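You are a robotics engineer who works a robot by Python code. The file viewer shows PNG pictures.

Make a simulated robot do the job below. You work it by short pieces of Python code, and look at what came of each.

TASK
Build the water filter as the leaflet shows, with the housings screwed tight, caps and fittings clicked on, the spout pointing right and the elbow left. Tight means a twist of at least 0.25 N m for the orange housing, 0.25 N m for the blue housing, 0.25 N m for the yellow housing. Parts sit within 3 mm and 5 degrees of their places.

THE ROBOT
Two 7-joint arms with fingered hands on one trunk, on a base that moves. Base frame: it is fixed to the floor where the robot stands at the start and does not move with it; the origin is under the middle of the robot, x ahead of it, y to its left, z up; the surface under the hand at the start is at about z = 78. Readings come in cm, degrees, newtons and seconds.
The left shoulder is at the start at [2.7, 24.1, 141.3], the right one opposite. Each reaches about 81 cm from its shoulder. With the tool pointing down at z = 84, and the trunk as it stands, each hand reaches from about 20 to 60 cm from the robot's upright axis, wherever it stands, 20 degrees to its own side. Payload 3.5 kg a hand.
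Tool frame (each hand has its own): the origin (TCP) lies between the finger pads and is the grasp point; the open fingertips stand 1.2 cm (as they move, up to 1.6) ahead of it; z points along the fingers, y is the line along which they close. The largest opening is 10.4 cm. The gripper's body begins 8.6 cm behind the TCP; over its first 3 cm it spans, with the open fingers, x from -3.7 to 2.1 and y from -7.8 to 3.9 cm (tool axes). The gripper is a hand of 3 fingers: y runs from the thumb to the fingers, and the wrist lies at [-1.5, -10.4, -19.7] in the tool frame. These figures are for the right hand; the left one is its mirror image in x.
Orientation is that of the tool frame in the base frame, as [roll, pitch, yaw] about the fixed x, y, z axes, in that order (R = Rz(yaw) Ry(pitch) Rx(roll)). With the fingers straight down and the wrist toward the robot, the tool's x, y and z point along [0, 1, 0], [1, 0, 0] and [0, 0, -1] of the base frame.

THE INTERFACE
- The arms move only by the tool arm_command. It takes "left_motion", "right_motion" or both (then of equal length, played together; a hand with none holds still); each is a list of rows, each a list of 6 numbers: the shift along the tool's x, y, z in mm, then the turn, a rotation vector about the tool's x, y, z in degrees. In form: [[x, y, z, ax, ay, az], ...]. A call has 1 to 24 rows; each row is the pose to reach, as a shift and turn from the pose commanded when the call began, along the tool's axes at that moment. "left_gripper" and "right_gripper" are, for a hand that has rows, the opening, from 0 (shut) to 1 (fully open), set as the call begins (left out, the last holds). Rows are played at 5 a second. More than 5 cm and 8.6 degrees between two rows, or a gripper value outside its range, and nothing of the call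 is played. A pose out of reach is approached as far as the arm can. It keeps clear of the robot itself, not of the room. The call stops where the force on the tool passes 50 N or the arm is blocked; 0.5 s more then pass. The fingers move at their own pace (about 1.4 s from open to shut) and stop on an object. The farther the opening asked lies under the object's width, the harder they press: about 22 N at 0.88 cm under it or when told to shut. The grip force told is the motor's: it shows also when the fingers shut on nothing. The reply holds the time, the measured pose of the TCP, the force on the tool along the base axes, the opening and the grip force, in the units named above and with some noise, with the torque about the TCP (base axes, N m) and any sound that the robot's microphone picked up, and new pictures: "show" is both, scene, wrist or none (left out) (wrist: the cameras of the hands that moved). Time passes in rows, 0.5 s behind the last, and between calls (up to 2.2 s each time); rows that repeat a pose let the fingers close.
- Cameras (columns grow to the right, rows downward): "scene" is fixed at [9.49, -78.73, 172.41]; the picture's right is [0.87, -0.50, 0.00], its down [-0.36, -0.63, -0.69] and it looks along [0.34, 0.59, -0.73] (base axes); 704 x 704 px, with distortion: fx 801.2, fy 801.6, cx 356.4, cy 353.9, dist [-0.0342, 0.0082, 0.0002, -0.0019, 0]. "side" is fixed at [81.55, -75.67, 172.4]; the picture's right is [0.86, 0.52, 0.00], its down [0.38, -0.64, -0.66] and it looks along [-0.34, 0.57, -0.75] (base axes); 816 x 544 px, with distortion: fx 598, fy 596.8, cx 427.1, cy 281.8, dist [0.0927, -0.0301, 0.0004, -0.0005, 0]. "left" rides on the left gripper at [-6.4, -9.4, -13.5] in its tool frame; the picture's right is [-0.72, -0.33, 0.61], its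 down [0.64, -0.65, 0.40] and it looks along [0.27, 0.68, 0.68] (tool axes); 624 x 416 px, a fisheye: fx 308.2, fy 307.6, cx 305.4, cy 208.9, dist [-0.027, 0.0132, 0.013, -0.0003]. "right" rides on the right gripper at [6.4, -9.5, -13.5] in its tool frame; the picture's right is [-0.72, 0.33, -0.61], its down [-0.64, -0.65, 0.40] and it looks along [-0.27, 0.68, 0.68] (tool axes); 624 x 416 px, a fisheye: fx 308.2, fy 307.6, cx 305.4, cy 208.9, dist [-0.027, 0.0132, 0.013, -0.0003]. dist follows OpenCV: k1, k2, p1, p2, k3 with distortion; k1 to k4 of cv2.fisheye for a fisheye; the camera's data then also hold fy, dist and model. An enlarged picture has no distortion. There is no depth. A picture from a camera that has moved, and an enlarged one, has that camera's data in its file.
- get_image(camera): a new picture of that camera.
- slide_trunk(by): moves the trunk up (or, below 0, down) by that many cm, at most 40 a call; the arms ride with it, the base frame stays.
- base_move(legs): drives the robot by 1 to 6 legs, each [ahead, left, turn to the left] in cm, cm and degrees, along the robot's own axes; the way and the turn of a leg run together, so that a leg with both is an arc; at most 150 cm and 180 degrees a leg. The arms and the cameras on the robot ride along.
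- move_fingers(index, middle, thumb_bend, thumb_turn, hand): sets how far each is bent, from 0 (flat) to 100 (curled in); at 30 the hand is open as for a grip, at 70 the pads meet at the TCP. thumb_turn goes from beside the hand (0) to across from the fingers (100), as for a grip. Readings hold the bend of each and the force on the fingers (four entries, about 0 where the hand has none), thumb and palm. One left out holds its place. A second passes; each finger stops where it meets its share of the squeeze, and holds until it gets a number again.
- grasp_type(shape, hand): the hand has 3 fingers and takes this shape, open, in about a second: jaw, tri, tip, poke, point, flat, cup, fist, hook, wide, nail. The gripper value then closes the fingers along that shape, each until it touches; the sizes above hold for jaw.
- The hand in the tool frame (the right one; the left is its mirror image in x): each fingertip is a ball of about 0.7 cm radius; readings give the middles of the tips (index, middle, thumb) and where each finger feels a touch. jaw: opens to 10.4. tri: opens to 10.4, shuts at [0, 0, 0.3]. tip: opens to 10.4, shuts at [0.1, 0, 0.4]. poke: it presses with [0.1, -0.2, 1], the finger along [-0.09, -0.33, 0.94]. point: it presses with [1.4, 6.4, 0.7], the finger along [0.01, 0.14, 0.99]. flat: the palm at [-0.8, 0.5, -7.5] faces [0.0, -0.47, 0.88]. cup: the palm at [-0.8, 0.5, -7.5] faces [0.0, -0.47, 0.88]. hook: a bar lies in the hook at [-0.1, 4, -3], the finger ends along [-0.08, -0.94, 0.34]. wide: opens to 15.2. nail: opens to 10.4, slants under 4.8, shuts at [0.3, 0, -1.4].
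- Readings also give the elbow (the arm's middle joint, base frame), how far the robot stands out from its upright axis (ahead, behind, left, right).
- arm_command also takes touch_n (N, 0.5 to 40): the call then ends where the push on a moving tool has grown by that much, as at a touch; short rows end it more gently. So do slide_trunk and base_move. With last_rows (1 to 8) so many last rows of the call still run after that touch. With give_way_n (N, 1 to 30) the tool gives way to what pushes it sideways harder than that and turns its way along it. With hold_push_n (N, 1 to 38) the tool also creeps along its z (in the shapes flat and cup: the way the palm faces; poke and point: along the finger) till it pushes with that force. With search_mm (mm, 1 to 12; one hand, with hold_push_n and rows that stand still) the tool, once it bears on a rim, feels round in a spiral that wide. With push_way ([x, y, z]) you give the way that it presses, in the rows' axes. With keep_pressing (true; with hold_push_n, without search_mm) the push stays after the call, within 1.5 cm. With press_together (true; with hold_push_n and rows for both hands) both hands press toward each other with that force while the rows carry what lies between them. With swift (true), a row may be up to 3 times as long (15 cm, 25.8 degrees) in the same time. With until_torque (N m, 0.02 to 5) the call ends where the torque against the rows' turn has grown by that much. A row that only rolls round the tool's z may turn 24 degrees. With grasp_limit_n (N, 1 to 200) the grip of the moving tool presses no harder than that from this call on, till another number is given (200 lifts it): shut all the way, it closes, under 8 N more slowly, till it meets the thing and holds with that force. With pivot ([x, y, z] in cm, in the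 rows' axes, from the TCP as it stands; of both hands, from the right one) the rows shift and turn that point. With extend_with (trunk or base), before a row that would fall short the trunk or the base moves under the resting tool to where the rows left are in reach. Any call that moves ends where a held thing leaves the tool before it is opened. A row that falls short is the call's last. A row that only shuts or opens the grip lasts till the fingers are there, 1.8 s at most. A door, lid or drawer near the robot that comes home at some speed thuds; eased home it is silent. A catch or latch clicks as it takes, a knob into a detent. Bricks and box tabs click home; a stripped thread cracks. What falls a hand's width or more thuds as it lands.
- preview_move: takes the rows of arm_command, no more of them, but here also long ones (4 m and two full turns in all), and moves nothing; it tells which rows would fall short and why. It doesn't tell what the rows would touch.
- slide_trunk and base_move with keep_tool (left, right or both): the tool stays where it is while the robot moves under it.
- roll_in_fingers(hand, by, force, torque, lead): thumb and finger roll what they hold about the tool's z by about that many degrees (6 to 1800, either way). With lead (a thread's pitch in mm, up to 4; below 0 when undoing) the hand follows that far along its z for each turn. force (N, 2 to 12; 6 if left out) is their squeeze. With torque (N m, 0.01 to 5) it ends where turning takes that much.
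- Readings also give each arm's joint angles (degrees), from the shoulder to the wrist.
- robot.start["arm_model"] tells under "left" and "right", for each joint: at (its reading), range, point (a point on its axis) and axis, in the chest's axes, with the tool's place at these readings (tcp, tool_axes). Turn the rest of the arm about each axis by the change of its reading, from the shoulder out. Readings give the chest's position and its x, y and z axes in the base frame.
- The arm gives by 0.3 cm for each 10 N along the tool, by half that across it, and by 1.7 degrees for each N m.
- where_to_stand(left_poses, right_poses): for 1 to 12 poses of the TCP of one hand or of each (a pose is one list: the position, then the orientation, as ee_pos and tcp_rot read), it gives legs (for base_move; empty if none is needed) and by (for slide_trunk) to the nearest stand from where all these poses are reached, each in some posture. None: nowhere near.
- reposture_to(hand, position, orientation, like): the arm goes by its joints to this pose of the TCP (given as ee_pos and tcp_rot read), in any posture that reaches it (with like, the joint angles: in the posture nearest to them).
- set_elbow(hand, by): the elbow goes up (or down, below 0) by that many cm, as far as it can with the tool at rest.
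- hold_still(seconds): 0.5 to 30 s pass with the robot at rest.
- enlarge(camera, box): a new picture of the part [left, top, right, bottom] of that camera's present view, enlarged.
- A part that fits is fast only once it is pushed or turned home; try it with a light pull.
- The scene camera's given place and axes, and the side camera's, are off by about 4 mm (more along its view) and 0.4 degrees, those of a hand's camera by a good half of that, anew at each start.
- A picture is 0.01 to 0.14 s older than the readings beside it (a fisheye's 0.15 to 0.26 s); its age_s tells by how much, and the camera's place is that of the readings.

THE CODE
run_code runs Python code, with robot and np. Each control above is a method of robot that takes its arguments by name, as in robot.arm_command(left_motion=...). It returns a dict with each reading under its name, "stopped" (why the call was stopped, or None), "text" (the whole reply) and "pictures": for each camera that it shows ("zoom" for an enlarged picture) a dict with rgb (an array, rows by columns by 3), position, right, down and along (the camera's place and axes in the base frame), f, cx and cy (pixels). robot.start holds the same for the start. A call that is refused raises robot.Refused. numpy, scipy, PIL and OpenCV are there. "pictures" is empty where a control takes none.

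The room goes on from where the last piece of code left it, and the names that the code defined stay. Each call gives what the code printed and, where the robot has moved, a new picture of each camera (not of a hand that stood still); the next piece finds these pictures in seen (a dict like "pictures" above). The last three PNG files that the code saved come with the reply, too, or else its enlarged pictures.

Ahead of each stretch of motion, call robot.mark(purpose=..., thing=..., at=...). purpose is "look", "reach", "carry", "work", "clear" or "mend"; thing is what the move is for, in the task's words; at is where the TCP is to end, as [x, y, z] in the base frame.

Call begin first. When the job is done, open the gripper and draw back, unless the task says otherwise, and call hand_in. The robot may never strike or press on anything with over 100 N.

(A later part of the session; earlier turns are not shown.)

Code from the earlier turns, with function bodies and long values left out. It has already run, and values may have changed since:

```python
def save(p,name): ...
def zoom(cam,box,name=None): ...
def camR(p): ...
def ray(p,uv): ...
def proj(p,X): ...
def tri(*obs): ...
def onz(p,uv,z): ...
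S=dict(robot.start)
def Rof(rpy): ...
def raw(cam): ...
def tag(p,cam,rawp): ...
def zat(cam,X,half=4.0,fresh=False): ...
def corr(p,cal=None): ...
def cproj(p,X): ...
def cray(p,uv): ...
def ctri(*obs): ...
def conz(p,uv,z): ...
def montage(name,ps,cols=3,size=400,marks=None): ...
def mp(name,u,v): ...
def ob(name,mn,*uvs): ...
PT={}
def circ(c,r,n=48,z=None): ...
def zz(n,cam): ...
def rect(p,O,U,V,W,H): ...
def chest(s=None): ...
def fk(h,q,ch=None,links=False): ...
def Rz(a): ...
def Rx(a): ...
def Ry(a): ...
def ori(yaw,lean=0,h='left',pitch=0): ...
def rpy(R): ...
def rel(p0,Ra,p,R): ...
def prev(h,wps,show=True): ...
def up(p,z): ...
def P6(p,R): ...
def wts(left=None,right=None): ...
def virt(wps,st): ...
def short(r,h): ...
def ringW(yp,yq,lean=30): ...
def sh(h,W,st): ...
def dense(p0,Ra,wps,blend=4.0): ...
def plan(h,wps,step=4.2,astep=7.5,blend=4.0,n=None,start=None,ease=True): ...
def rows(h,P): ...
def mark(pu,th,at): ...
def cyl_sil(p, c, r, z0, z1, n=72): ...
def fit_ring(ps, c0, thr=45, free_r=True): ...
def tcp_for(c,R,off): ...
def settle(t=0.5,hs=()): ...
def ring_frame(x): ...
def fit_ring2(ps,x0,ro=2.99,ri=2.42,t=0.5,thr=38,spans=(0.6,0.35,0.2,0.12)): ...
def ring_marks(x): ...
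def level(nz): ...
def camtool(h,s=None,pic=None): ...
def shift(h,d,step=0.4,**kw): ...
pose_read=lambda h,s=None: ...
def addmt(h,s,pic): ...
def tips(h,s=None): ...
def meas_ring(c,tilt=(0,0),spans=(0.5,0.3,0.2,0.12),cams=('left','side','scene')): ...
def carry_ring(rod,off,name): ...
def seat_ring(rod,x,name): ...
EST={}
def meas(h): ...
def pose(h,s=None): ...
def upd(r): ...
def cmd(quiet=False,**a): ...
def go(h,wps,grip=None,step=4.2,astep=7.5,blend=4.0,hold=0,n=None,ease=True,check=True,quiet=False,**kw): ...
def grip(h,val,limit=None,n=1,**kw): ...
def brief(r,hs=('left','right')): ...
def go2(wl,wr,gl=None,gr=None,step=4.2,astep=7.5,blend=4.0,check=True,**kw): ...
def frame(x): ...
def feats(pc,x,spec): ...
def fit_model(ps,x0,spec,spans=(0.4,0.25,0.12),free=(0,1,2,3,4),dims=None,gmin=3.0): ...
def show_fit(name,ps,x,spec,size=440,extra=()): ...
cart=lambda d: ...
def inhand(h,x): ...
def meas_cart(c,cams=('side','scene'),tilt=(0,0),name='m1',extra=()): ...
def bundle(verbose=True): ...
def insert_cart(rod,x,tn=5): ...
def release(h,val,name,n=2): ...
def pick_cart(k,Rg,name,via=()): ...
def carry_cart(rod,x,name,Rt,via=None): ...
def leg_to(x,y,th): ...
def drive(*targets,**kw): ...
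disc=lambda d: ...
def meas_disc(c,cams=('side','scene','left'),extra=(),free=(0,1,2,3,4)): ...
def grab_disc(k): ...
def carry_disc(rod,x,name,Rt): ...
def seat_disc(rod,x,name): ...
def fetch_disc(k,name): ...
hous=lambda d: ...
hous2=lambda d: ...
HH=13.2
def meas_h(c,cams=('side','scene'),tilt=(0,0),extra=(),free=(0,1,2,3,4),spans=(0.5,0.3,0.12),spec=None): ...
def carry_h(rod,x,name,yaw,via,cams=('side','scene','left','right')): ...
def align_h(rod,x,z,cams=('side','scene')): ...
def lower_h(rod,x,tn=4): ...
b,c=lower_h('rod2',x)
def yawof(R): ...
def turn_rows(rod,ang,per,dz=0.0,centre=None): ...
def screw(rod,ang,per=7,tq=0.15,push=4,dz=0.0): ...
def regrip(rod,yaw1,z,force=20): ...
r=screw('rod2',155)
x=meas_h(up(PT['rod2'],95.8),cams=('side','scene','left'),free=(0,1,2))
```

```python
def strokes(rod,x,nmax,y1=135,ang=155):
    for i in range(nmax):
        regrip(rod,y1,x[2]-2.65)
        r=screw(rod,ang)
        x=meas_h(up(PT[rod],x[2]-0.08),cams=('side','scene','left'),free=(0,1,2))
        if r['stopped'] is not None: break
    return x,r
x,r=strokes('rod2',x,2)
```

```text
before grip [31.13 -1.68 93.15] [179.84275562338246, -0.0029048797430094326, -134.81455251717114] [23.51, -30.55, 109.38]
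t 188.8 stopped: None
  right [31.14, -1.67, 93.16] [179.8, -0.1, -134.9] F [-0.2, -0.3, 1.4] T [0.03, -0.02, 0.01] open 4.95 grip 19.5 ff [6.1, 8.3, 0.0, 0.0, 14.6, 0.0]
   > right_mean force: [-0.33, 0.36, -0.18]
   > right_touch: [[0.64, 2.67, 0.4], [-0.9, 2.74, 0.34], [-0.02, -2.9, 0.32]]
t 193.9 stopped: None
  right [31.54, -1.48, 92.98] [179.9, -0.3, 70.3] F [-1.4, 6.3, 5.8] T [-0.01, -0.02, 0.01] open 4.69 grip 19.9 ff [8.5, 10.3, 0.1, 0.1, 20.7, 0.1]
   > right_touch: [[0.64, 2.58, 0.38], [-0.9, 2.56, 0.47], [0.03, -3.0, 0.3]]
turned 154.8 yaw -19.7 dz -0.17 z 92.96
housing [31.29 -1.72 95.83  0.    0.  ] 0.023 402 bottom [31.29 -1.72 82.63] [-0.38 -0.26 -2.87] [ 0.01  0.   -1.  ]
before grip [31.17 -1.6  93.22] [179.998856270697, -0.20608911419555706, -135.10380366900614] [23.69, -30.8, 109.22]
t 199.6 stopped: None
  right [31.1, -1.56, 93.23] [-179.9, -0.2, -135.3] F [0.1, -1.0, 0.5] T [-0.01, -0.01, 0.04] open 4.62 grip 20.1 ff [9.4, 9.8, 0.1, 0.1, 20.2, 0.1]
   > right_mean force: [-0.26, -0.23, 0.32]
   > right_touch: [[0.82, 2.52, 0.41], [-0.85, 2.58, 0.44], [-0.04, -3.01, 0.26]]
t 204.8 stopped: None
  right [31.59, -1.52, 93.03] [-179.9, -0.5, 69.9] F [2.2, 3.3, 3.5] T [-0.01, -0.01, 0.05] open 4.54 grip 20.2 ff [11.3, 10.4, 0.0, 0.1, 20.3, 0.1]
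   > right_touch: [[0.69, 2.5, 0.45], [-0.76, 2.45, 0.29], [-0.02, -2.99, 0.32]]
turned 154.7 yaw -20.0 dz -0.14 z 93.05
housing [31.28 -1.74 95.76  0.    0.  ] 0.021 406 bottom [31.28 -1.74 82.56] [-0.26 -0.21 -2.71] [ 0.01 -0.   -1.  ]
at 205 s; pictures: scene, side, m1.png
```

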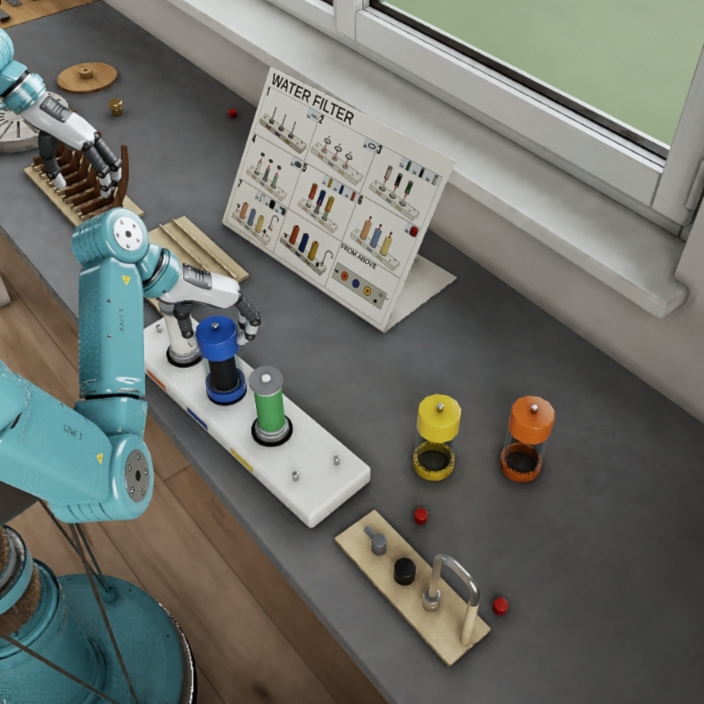

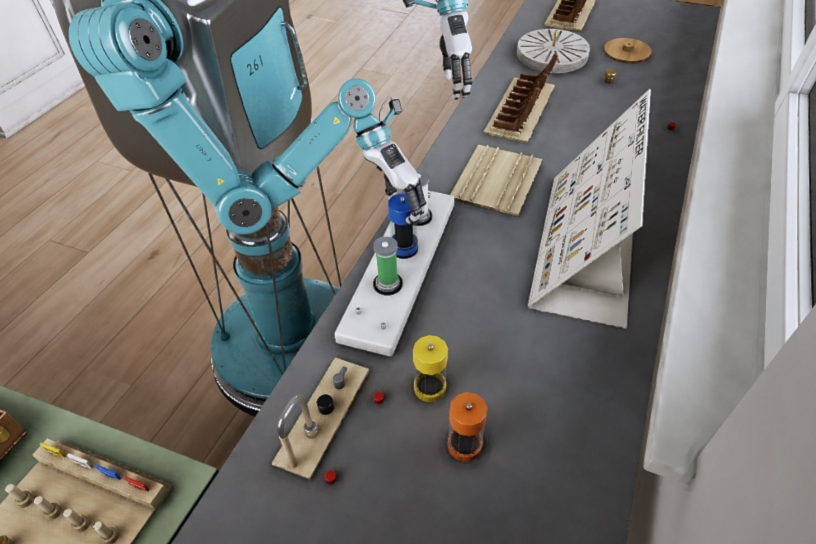

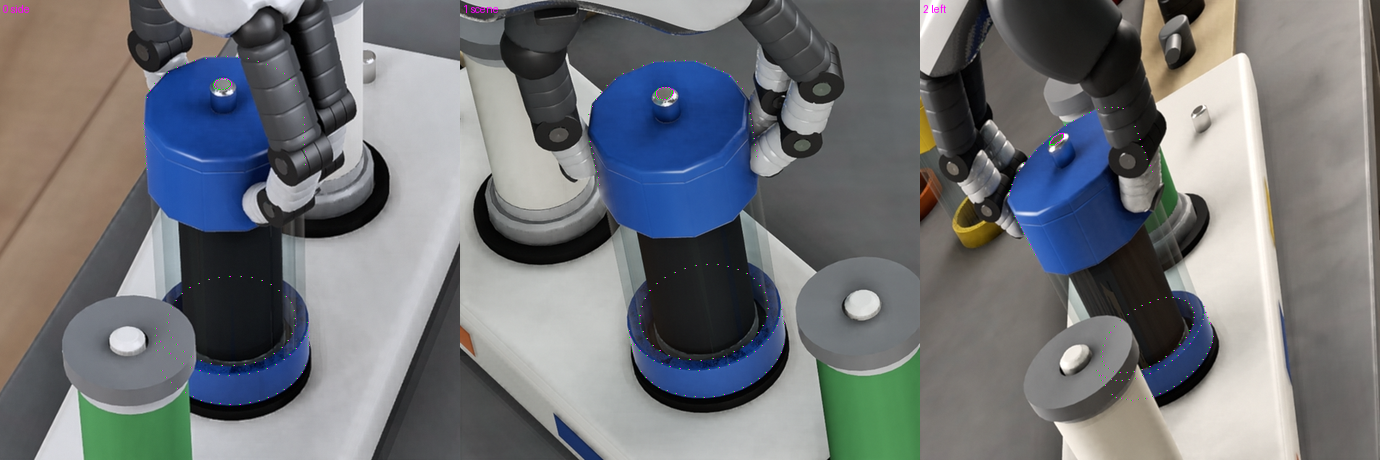

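```python
x,r=strokes('rod2',x,3,y1=145,ang=165)
```

```text
before grip [31.12 -1.85 93.08] [-179.9457254463574, -0.47441945156057536, -124.89008257863144] [24.37, -29.14, 110.1]
t 210.3 stopped: None
  right [31.19, -1.73, 93.04] [-179.8, -0.4, -125.2] F [0.7, 0.8, 0.2] T [0.02, 0.01, 0.02] open 4.96 grip 19.7 ff [7.2, 7.8, 0.1, 0.0, 16.1, 0.0]
   > right_mean force: [-0.15, 0.38, 0.1]
   > right_touch: [[0.75, 2.58, 0.45], [-0.71, 2.8, 0.42], [-0.01, -2.81, 0.26]]
t 215.5 stopped: None
  right [31.6, -1.35, 92.82] [-180.0, -1.1, 70.2] F [1.0, 1.9, 4.4] T [-0.02, 0.01, 0.03] open 4.63 grip 20.0 ff [10.7, 9.9, 0.0, 0.1, 20.0, 0.0]
   > right_touch: [[0.89, 2.61, 0.38], [-0.64, 2.73, 0.42], [0.0, -3.1, 0.28]]
turned 164.6 yaw -19.8 dz -0.17 z 92.85
housing [31.29 -1.69 95.63  0.    0.  ] 0.027 397 bottom [31.29 -1.69 82.43] [-0.31 -0.23 -2.78] [ 0.02 -0.   -1.  ]
before grip [31.13 -1.72 92.91] [179.93248196958413, -0.818001898338239, -124.96799673800224] [24.86, -28.83, 110.18]
t 221.0 stopped: None
  right [31.11, -1.63, 92.91] [179.9, -0.6, -125.1] F [0.1, 0.0, 0.0] T [0.05, 0.04, 0.03] open 4.76 grip 19.8 ff [5.1, 8.0, 0.1, 0.0, 13.6, 0.0]
   > right_mean force: [-0.35, 0.12, 0.29]
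   > right_touch: [[0.78, 2.54, 0.44], [-0.77, 2.56, 0.39], [-0.13, -2.89, 0.23]]
t 226.3 stopped: None
  right [31.57, -1.39, 92.61] [179.8, -1.1, 70.0] F [2.3, 6.0, 1.5] T [0.04, 0.02, 0.01] open 4.53 grip 20.0 ff [11.6, 11.3, 0.1, 0.0, 21.1, 0.1]
   > right_touch: [[0.67, 2.44, 0.38], [-0.84, 2.59, 0.39], [0.04, -2.99, 0.29]]
turned 164.9 yaw -20.0 dz -0.23 z 92.65
housing [31.28 -1.72 95.55  0.    0.  ] 0.022 401 bottom [31.28 -1.72 82.35] [-0.33 -0.16 -2.91] [ 0.02  0.   -1.  ]
before grip [31.1  -1.57 92.76] [179.86386766374764, -0.19627035386300204, -125.09087804077623] [24.45, -28.62, 110.25]
t 231.8 stopped: None
  right [31.05, -1.53, 92.79] [-179.9, -0.4, -124.7] F [0.7, 0.2, 0.0] T [0.01, -0.02, -0.01] open 4.87 grip 19.6 ff [6.7, 7.2, 0.0, 0.0, 14.9, 0.0]
   > right_mean force: [-0.15, 0.38, 0.25]
   > right_touch: [[0.81, 2.62, 0.47], [-0.7, 2.57, 0.46], [0.03, -3.04, 0.29]]
t 236.7 stopped: stopped in row 22 (right hand): the torque grew by the amount asked; the commanded pose is now the measured one
  right [31.52, -1.5, 92.77] [-179.8, -0.7, 91.9] F [-0.4, 0.3, 0.7] T [-0.04, 0.01, 0.15] open 4.66 grip 20.5 ff [10.5, 10.6, 0.0, 0.1, 20.8, 0.1]
   > right_touch: [[0.78, 2.53, 0.41], [-0.71, 2.6, 0.43], [0.01, -2.89, 0.29]]
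turned 143.3 yaw 1.9 dz -0.02 z 92.74
housing [31.3  -1.76 95.53  0.    0.  ] 0.018 403 bottom [31.3  -1.76 82.33] [-0.22 -0.28 -2.79] [ 0.01 -0.   -1.  ]
at 237 s; pictures: scene, right, side, m1.png
```

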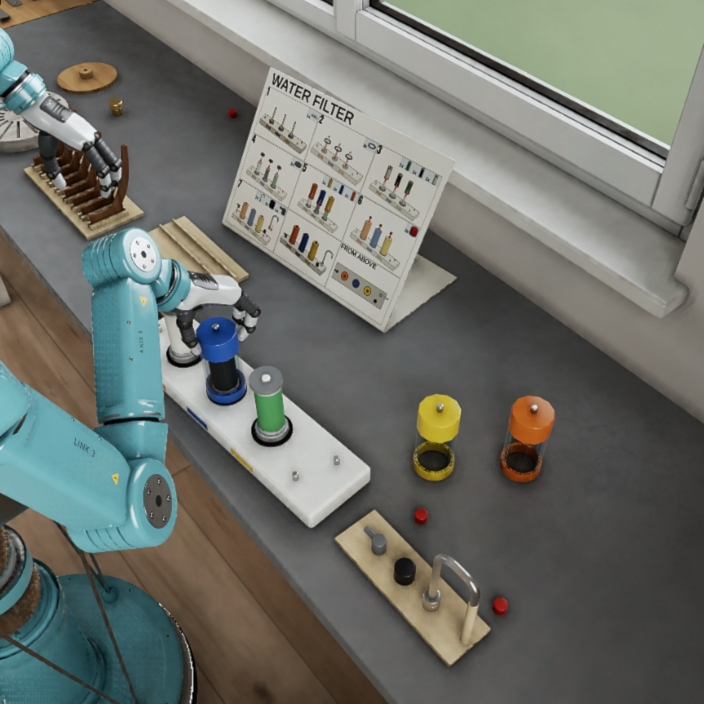

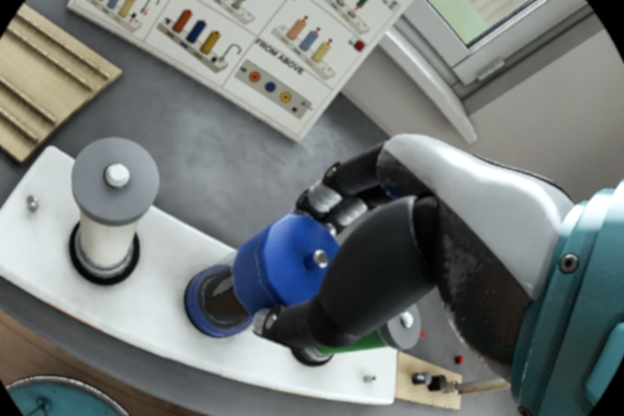

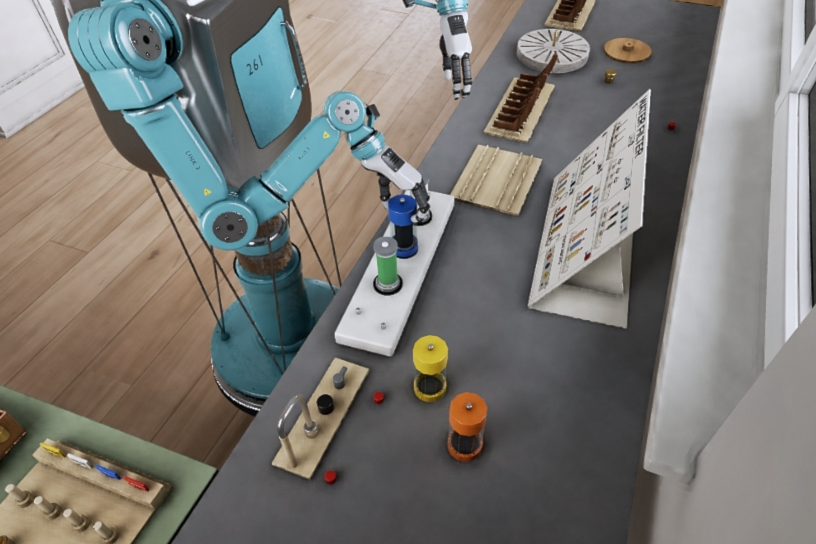

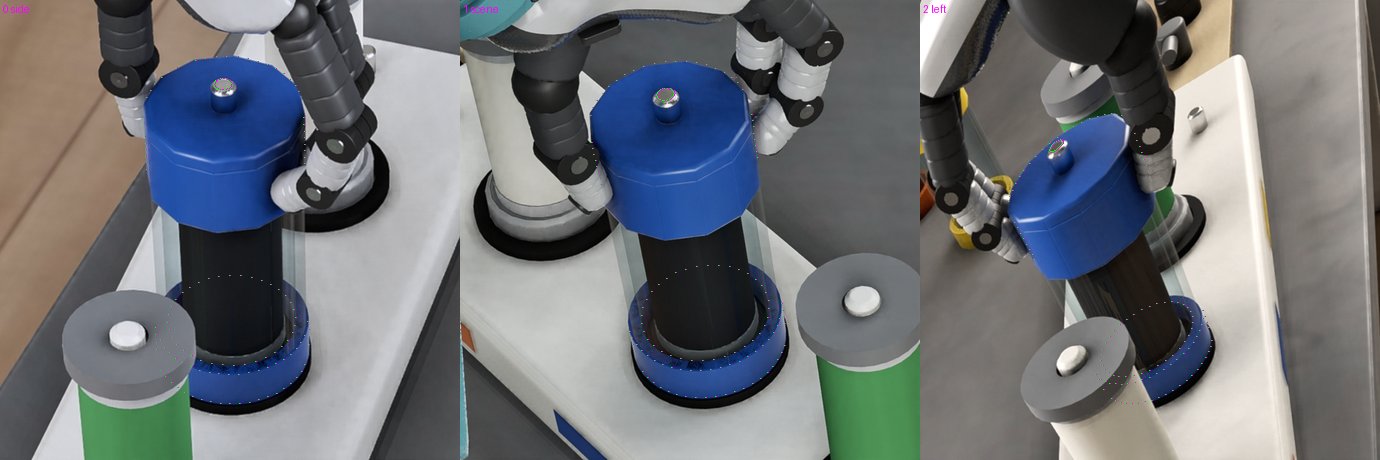

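```python
def torque(n=3):
    v=[]
    for i in range(n):
        r=upd(robot.hold_still(seconds=0.5));v.append(r['right_wrist_torque'])
    print('torque',np.array(v)[:,2],'F',r['right_mean force'],[l for l in r['text'].split('\n') if 'sound' in l or 'heard' in l]);return float(np.mean(v,0)[2])
r=screw('rod2',24,per=1.2,tq=0.22,push=None)
print([l for l in r['text'].split('\n') if not l.startswith(('left','right','chest'))])
torque(2)
```

```text
t 239.2 stopped: stopped in row 6 (right hand): the torque grew by the amount asked; the commanded pose is now the measured one
  right [31.52, -1.53, 92.76] [-179.9, -0.4, 86.7] F [0.4, -0.8, 0.0] T [0.01, -0.03, 0.35] open 4.57 grip 19.8 ff [10.8, 9.4, 0.0, 0.0, 21.1, 0.0]
   > right_touch: [[0.74, 2.45, 0.39], [-0.65, 2.62, 0.35], [-0.01, -3.01, 0.29]]
turned 5.2 yaw -3.2 dz -0.02 z 92.72
['t: 239.2', 'trunk travel left (down, up): [-37.9, 37.5]', 'robot x, y, heading: [-10.34, -4.18, 14.6]', 'stands out: [47.6, 24.0, 58.7, 32.9]', 'stopped in row 6 (right hand): the torque grew by the amount asked; the commanded pose is now the measured one']
torque [0.31 0.31] F [-0.36, -0.63, -0.1] []
at 240 s; pictures: scene, right, side
```

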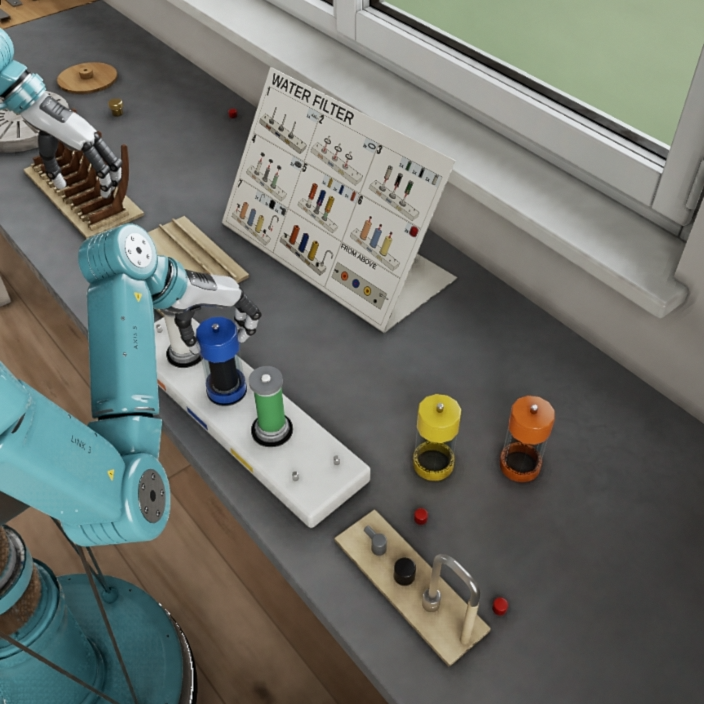

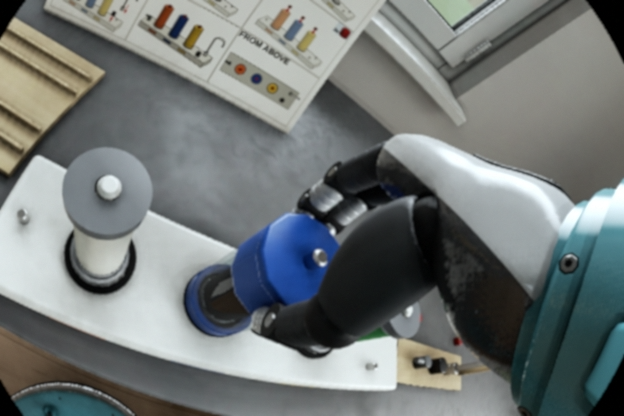

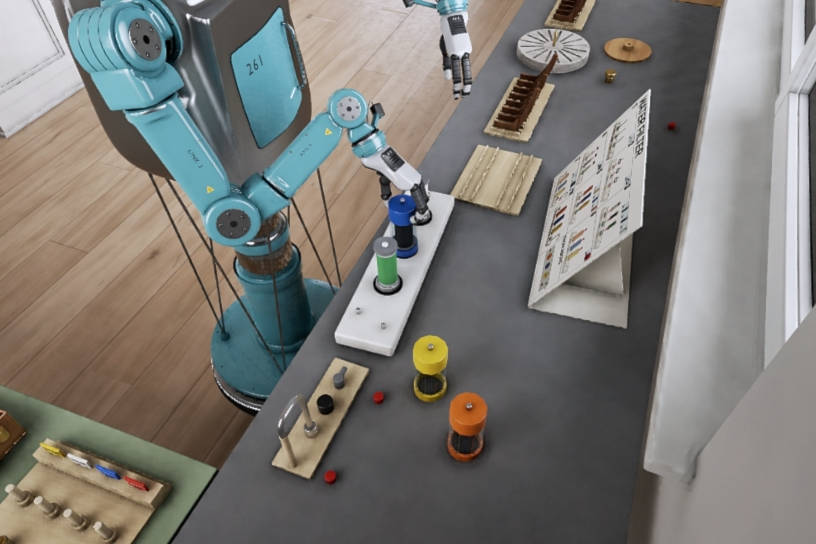

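```python
release('right',0.75,'blue housing')
def pick_h(k,name,yaw,via):
    Rh=ori(yaw);g=up(PT[k],88.7)+Rh@[0,0.15,0];mark('reach',name,g)
    go('right',via+[(up(g,99),Rh,4),(up(g,93),Rh)],grip=0.75)
    go('right',[(g,Rh)],step=2.2)
    print(pose('right')[0],g)
    grip('right',0.1,20)
    x=meas_h(PT[k],cams=('side','scene','right'),free=(0,1,3,4));return x
p0,Ra=pose('right')
x=pick_h('yel','yellow housing',10,[(up(p0,101),Ra,3)])
```

```text
t 244.4 stopped: None
  right [52.52, -26.06, 92.97] [-180.0, 0.1, 100.3] F [0.3, -0.1, 0.4] T [0.03, -0.02, 0.01] open 7.95 grip 0.0 ff [0.0, 0.1, 0.0, 0.0, 0.0, 0.0]
t 245.2 stopped: None
  right [52.7, -26.15, 88.77] [-179.9, 0.1, 99.8] F [-0.4, -0.1, -0.2] T [0.0, 0.03, -0.02] open 7.95 grip 0.0 ff [0.0, 0.0, 0.0, 0.0, 0.0, 0.1]
[ 52.59 -26.11  88.7 ] [ 52.47 -26.09  88.7 ]
t 246.6 stopped: None
  right [52.68, -26.16, 88.79] [-179.9, 0.1, 99.8] F [0.0, -0.3, 0.0] T [-0.03, 0.0, 0.0] open 4.68 grip 19.8 ff [10.5, 9.4, 0.1, 0.0, 19.9, 0.0]
   > right_mean force: [-0.01, -0.11, -0.03]
   > right_touch: [[0.9, 2.59, 0.38], [-0.69, 2.6, 0.36], [0.11, -2.85, 0.29]]
housing [ 52.42 -26.15  91.34   0.05   0.4 ] 0.025 426 bottom [ 52.32 -26.14  78.14] [ 0.   -0.21 -2.63] [-0.    0.01 -1.  ]
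at 247 s; pictures: scene, right, side, m1.png
```

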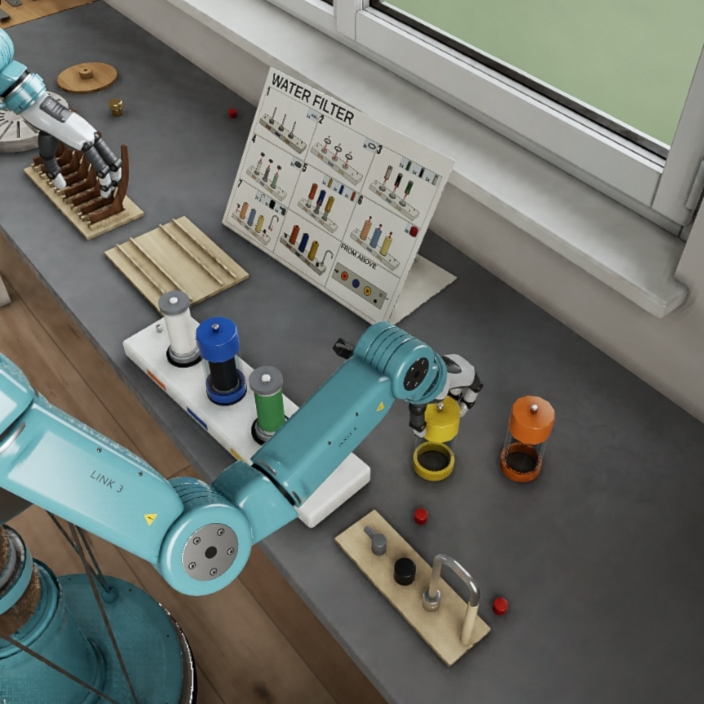

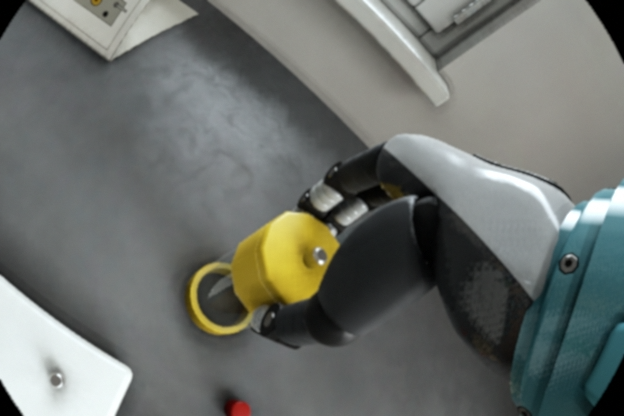

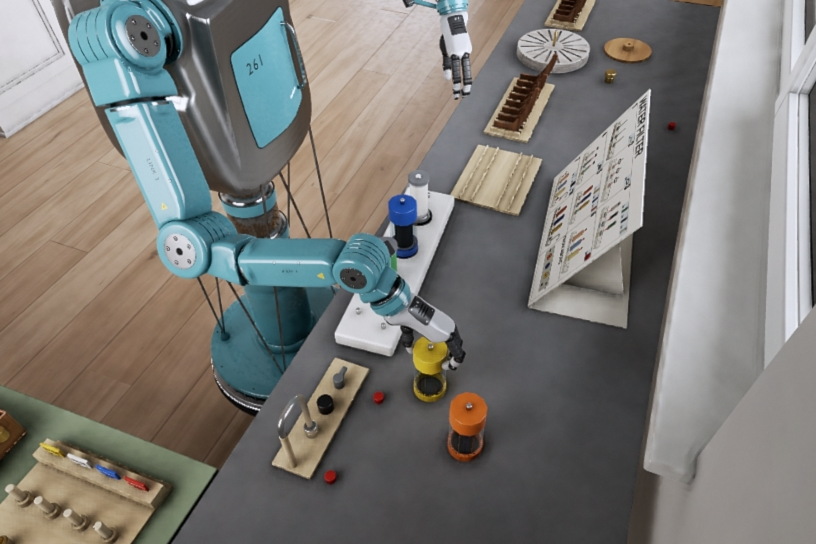

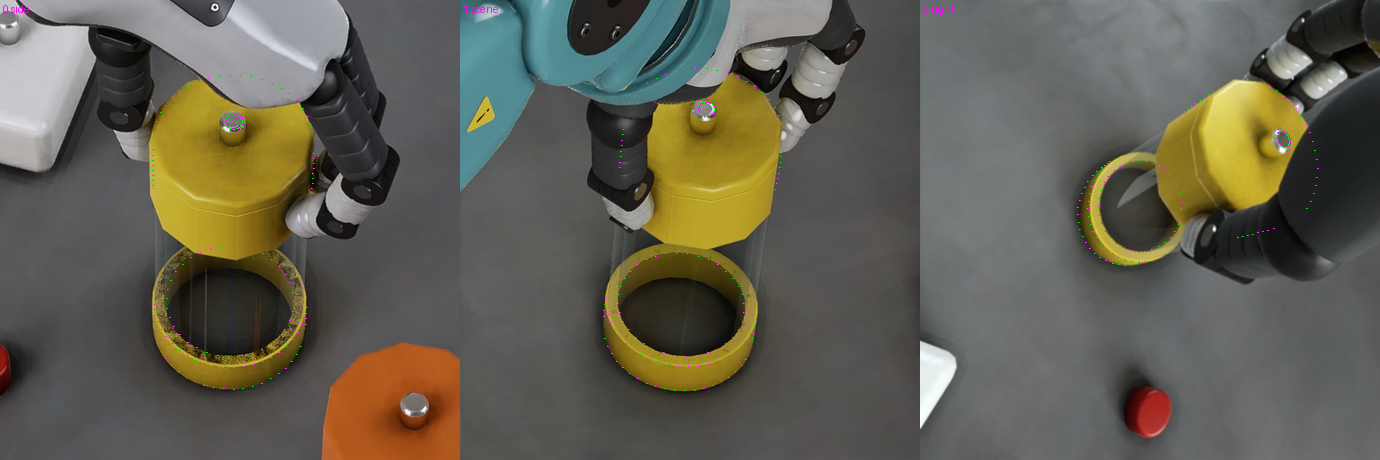

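```python
xd=meas_disc(PT['d_rod1'],cams=('side','scene'),free=(0,1,2));print(PT['d_rod1'])
assert np.linalg.norm(xd[:2]-PT['d_rod1'][:2])<0.1
p0,Ra=pose('right')
x=carry_h('rod3',x,'yellow housing over the green cartridge',140,[(p0+[0,0,3],Ra,1.5),(up(p0,108)+[-2,2,0],ori(65),7)],cams=('side','scene'))
```

```text
disc [28.68  8.52 92.99  0.    0.  ] 0.014 194 [-14.35  17.88   8.11] [ 0.01  0.   -1.  ]
[28.68  8.52 92.99]
t 250.7 stopped: None
  right [33.67, -11.59, 104.57] [179.7, 0.2, -129.7] F [1.0, 0.2, -1.6] T [-0.01, -0.02, 0.02] open 4.49 grip 19.8 ff [10.1, 9.6, 0.0, 0.0, 19.5, 0.0]
   > right_touch: [[0.95, 2.58, 0.41], [-0.68, 2.58, 0.37], [0.09, -3.04, 0.3]]
predicted bottom [ 33.87 -11.78  94.01] [25.42, -38.17, 116.76] [61.2, 40.7, -49.6, 95.2, 103.6, -100.4, -74.3]
housing [ 33.54 -11.87 107.29   0.52  -0.52] 0.027 257 bottom [ 33.66 -11.75  94.09] [ 0.26 -0.02 -2.72] [ 0.01  0.01 -1.  ]
[ 33.91 -11.84  93.01]
at 251 s; pictures: scene, right, side, m1.png
```

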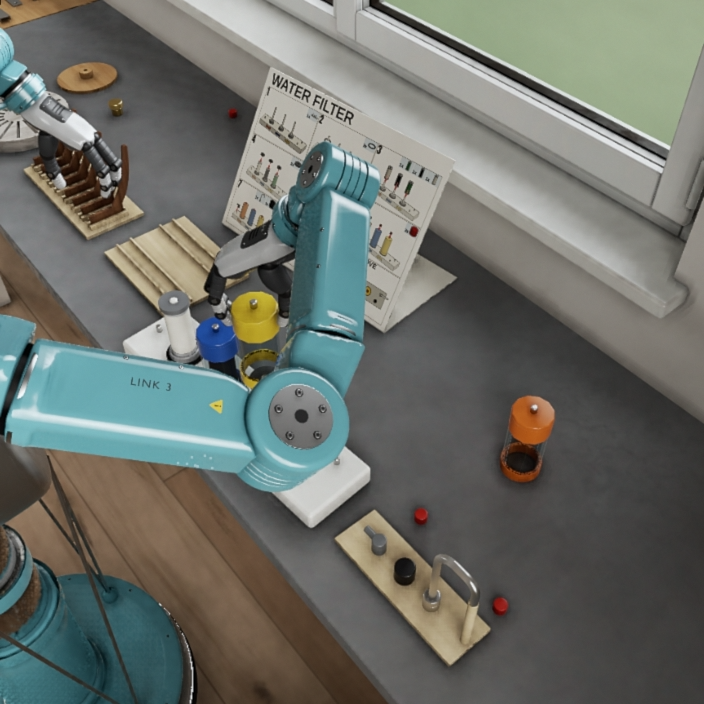

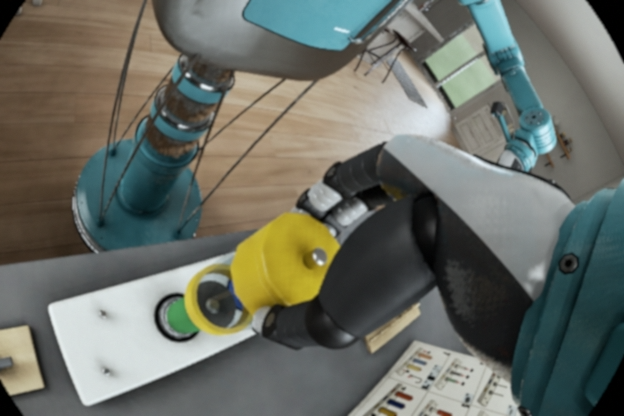

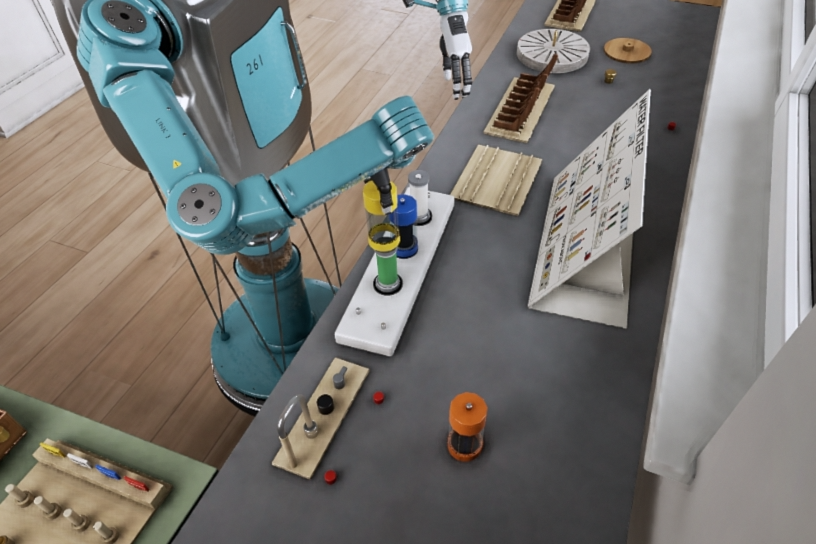

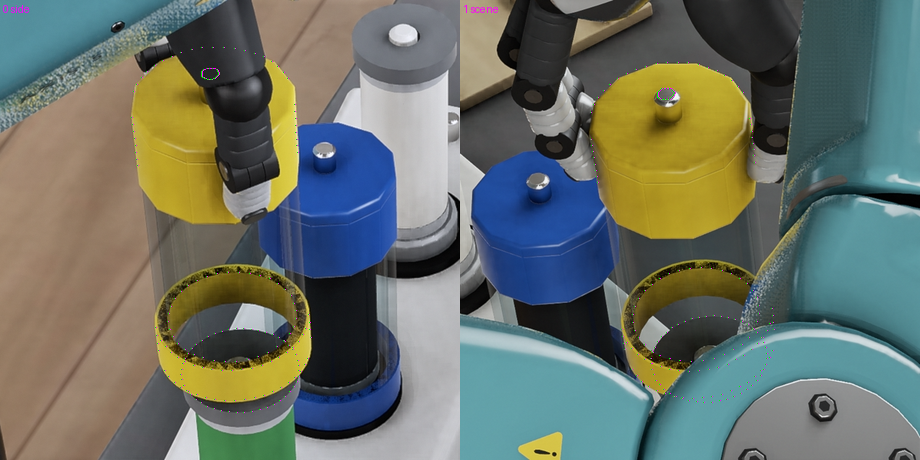

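```python
settle()
x=meas_h(x[:3],tilt=x[3:5],cams=('side','scene'),spans=(0.25,0.12))
x=align_h('rod3',x,93.35)
```

```text
housing [ 33.59 -11.86 107.3    0.44  -0.38] 0.024 261 bottom [ 33.68 -11.76  94.1 ] [ 0.23 -0.02 -2.69] [ 0.  0. -1.]
t 252.2 stopped: None
  right [33.95, -11.61, 103.7] [179.9, -0.2, -129.7] F [-0.4, 0.3, -1.5] T [-0.01, 0.02, 0.03] open 4.5 grip 19.6 ff [10.1, 9.3, 0.0, 0.0, 19.0, 0.0]
   > right_mean force: [0.15, 0.42, -0.74]
   > right_touch: [[0.85, 2.61, 0.43], [-0.73, 2.55, 0.42], [0.08, -3.01, 0.32]]
predicted bottom [ 33.88 -11.83  93.27]
housing [ 33.87 -11.95 106.47   0.19  -0.02] 0.022 241 bottom [ 33.88 -11.9   93.27] [ 0.32 -0.1  -2.69] [ 0.01  0.   -1.  ]
[ 33.91 -11.84  93.01]
at 252 s; pictures: scene, right, side, m1.png
```

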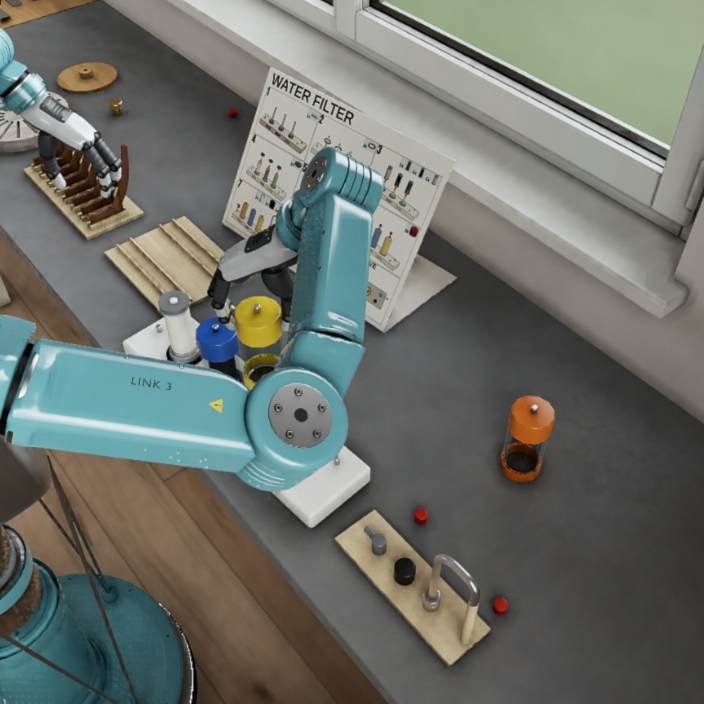

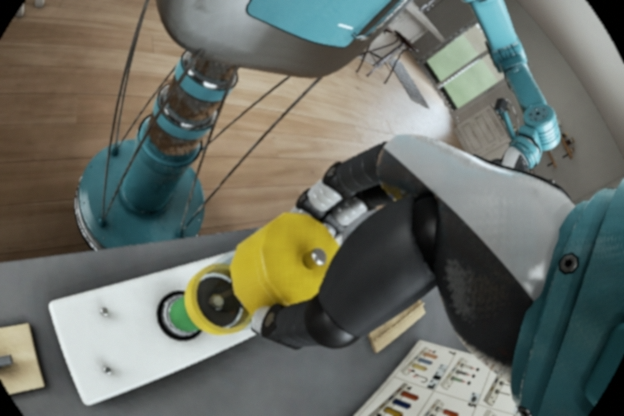

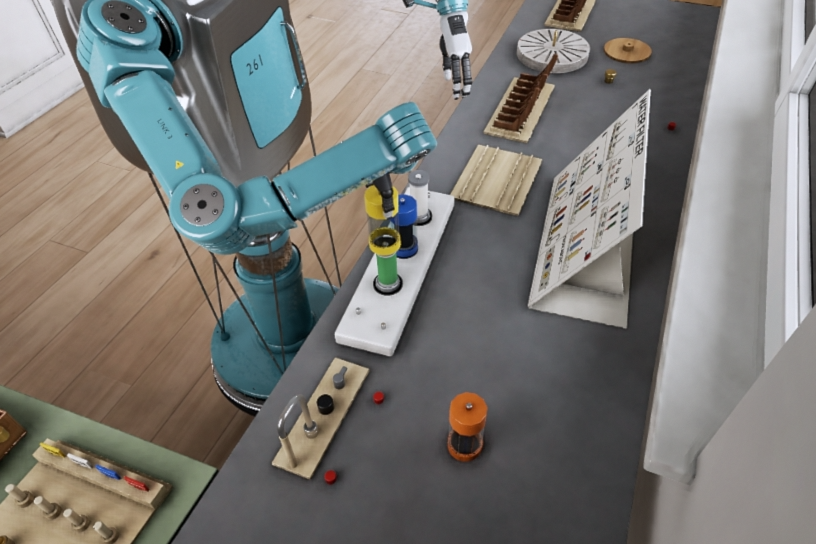

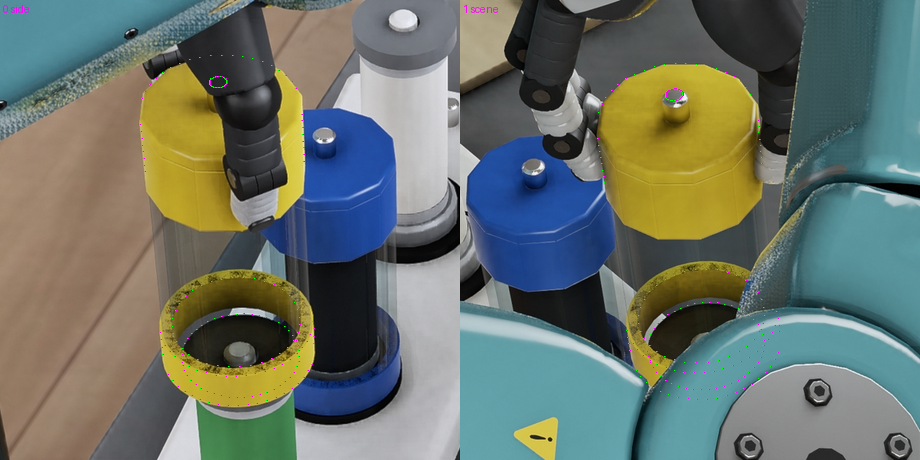

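```python
ER=np.array([0.12,0.14,0])
for k in ['rod1','rod2','rod3']: PT['R'+k]=PT[k]+ER
b,c=lower_h('rod3',x)
assert b[2]<83.0
for a in (170,180,190): print(a,short(robot.preview_move(right_motion=turn_rows('Rrod3',-a,8.1)),'right'))
```

```text
t 257.9 stopped: stopped in row 20 (right hand): the force on the tool changed by as much as was asked; the commanded pose now lies on the row's line, as far along as the tool got
  right [33.83, -11.56, 93.36] [180.0, -0.2, -129.8] F [-0.3, -0.6, -0.8] T [-0.02, -0.02, -0.03] open 4.57 grip 19.9 ff [10.9, 9.5, 0.0, 0.1, 19.7, 0.0]
   > right_touch: [[0.78, 2.47, 0.38], [-0.77, 2.59, 0.37], [0.04, -2.96, 0.23]]
bottom [ 33.76 -11.93  82.84]
170 ok
180 ok
190 row 23, 24 (row 23: joint 7 at its end (1 is at the shoulder); short by 0.2 cm and 58.0 degrees; another posture of the arm reaches the last pose; with extend_with the robot looks for a place from which the rows are in reach)
at 258 s; pictures: scene, right, side
```

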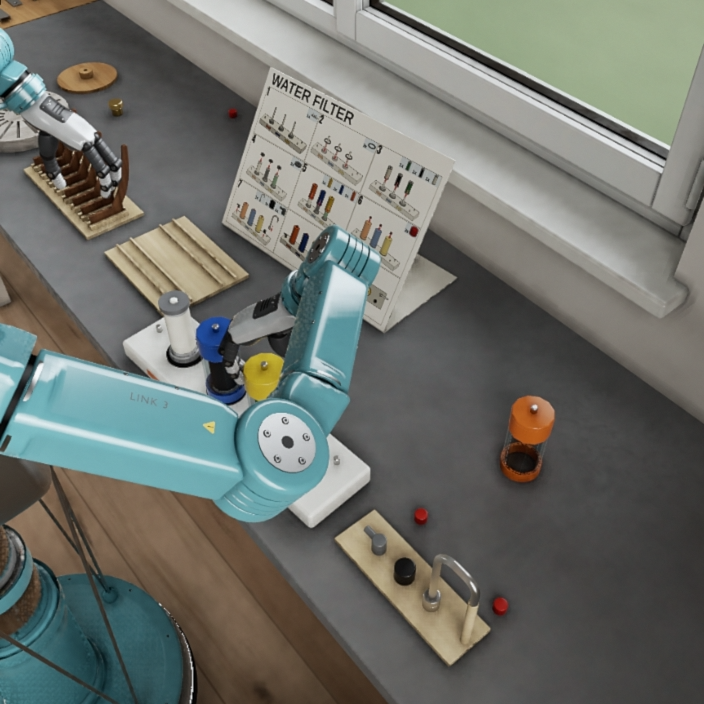

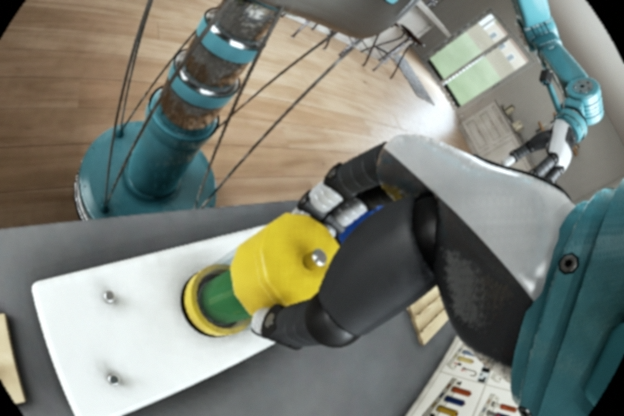

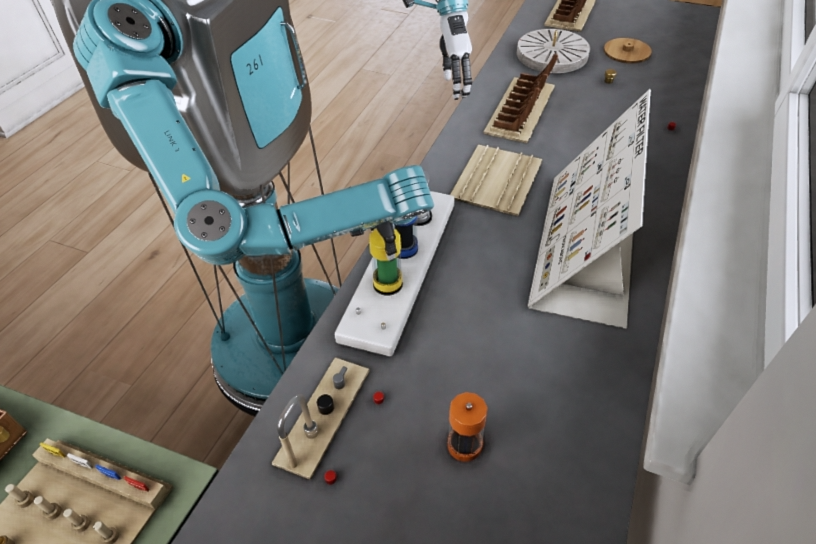

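```python
def strokes(rod,x,nmax,y1=160,ang=185,per=8.1,cams=('side','scene')):
    for i in range(nmax):
        regrip('R'+rod,y1,x[2]-2.65)
        r=screw('R'+rod,ang,per=per);print(S['right_joint angles'],S['right_elbow'])
        x=meas_h(up(PT[rod],x[2]-0.1),cams=cams,free=(0,1,2))
        if r['stopped'] is not None: break
    return x,r
mark('work','yellow housing, screw it tight',pose('right')[0]-[0,0,0.6])
r=screw('Rrod3',165,per=7.5);print(S['right_joint angles'])
x=meas_h(up(PT['rod3'],96.0),cams=('side','scene'),free=(0,1,2))
assert r['stopped'] is None
p,R=pose('right')
for y in (155,160,165,170):
    rw=[[0,0,0,0,0,-(y-yawof(R))*t] for t in np.linspace(0,1,16)[1:]]
    print(y,short(robot.preview_move(right_motion=rw),'right'))
```

```text
t 262.8 stopped: None
  right [34.2, -11.85, 93.19] [-180.0, -0.5, 64.8] F [-1.7, -3.0, 2.0] T [0.02, -0.01, 0.05] open 4.5 grip 20.3 ff [10.7, 9.7, 0.0, 0.0, 20.3, 0.1]
   > right_touch: [[0.7, 2.52, 0.41], [-0.71, 2.46, 0.45], [-0.17, -3.03, 0.31]]
turned 165.4 yaw -25.2 dz -0.08 z 93.26
[22.2, 20.5, -40.4, 121.9, -10.1, -114.6, 74.1]
housing [ 33.89 -11.93  96.05   0.     0.  ] 0.02 293 bottom [ 33.89 -11.93  82.85] [-0.21 -0.36 -2.78] [ 0.01  0.   -1.  ]
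155 ok
160 ok
165 ok
170 ok
at 263 s; pictures: scene, right, side, m1.png
```

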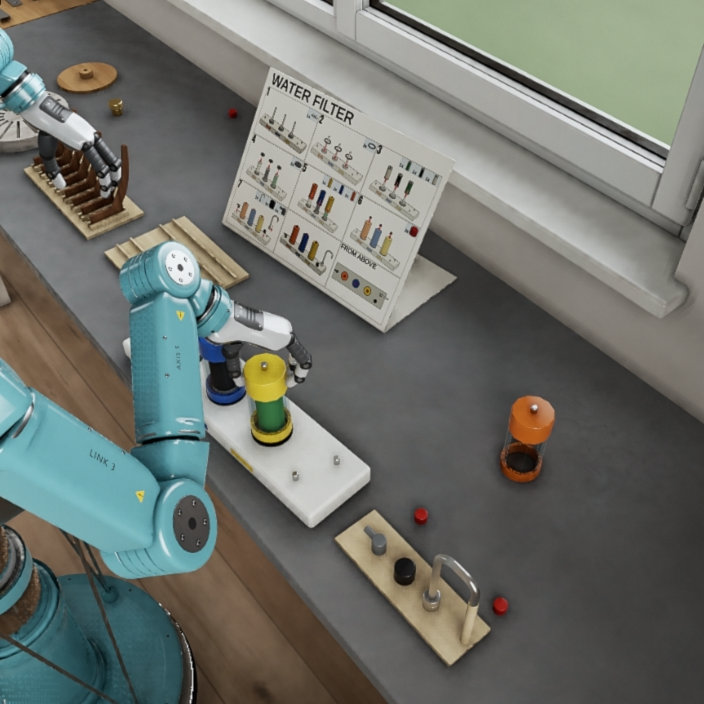

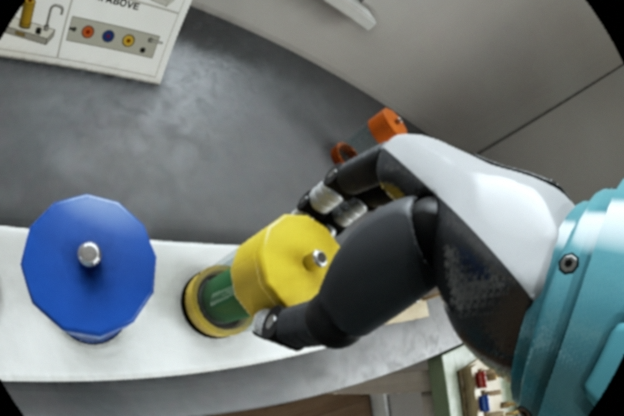

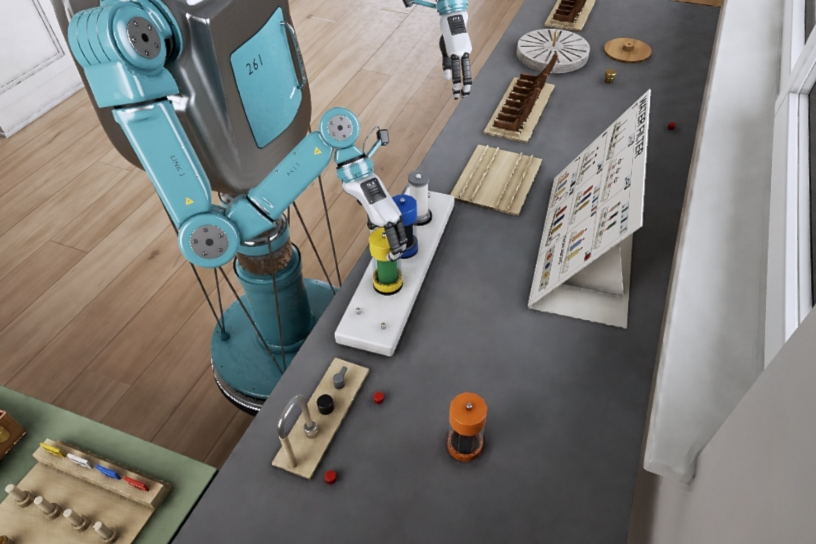

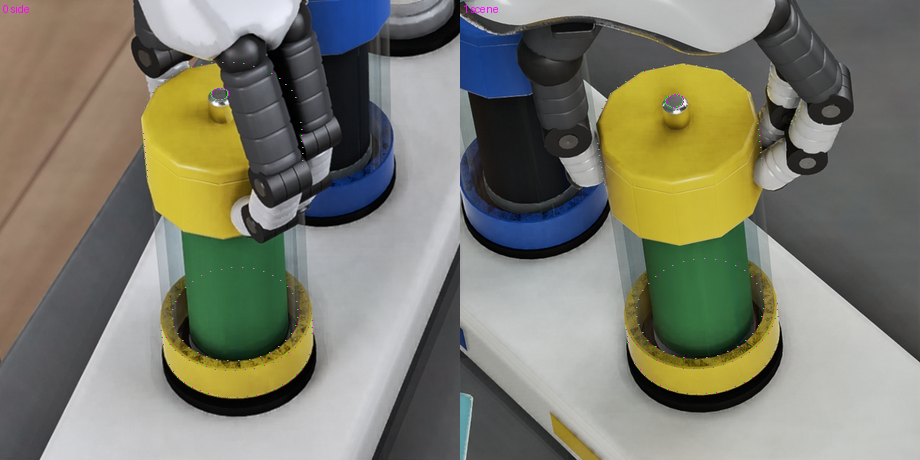

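```python
x,r=strokes('rod3',x,4,y1=165,ang=190)
```

```text
before grip [ 33.74 -11.7   93.38] [179.80876800983623, 0.188655630058634, -104.67936793552455] [25.89, -33.97, 113.94]
t 268.9 stopped: None
  right [33.82, -11.66, 93.35] [179.8, 0.1, -105.1] F [1.7, 0.6, 0.9] T [0.02, 0.03, -0.05] open 4.71 grip 20.1 ff [10.4, 8.6, 0.0, 0.2, 20.2, 0.1]
   > right_mean force: [-0.06, 0.46, -0.01]
   > right_touch: [[0.87, 2.58, 0.4], [-0.67, 2.63, 0.4], [0.01, -2.96, 0.33]]
Traceback (most recent call last):
  File "code71", line 2, in <module>
    x,r=strokes('rod3',x,4,y1=165,ang=190)
        ~~~~~~~^^^^^^^^^^^^^^^^^^^^^^^^^^^
  File "code70", line 5, in strokes
    r=screw('R'+rod,ang,per=per);print(S['right_joint angles'],S['right_elbow'])
  File "code61", line 7, in screw
    rw=turn_rows(rod,-ang,per,dz);t=short(robot.preview_move(right_motion=rw),'right');assert t=='ok',t
                                                                                              ^^^^^^^
AssertionError: row 23, 24 (row 23: joint 7 at its end (1 is at the shoulder); short by 0.2 cm and 83.0 degrees; another posture of the arm reaches the last pose; with extend_with the robot looks for a place from which the rows are in reach)
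at 269 s; pictures: scene, right, side
```

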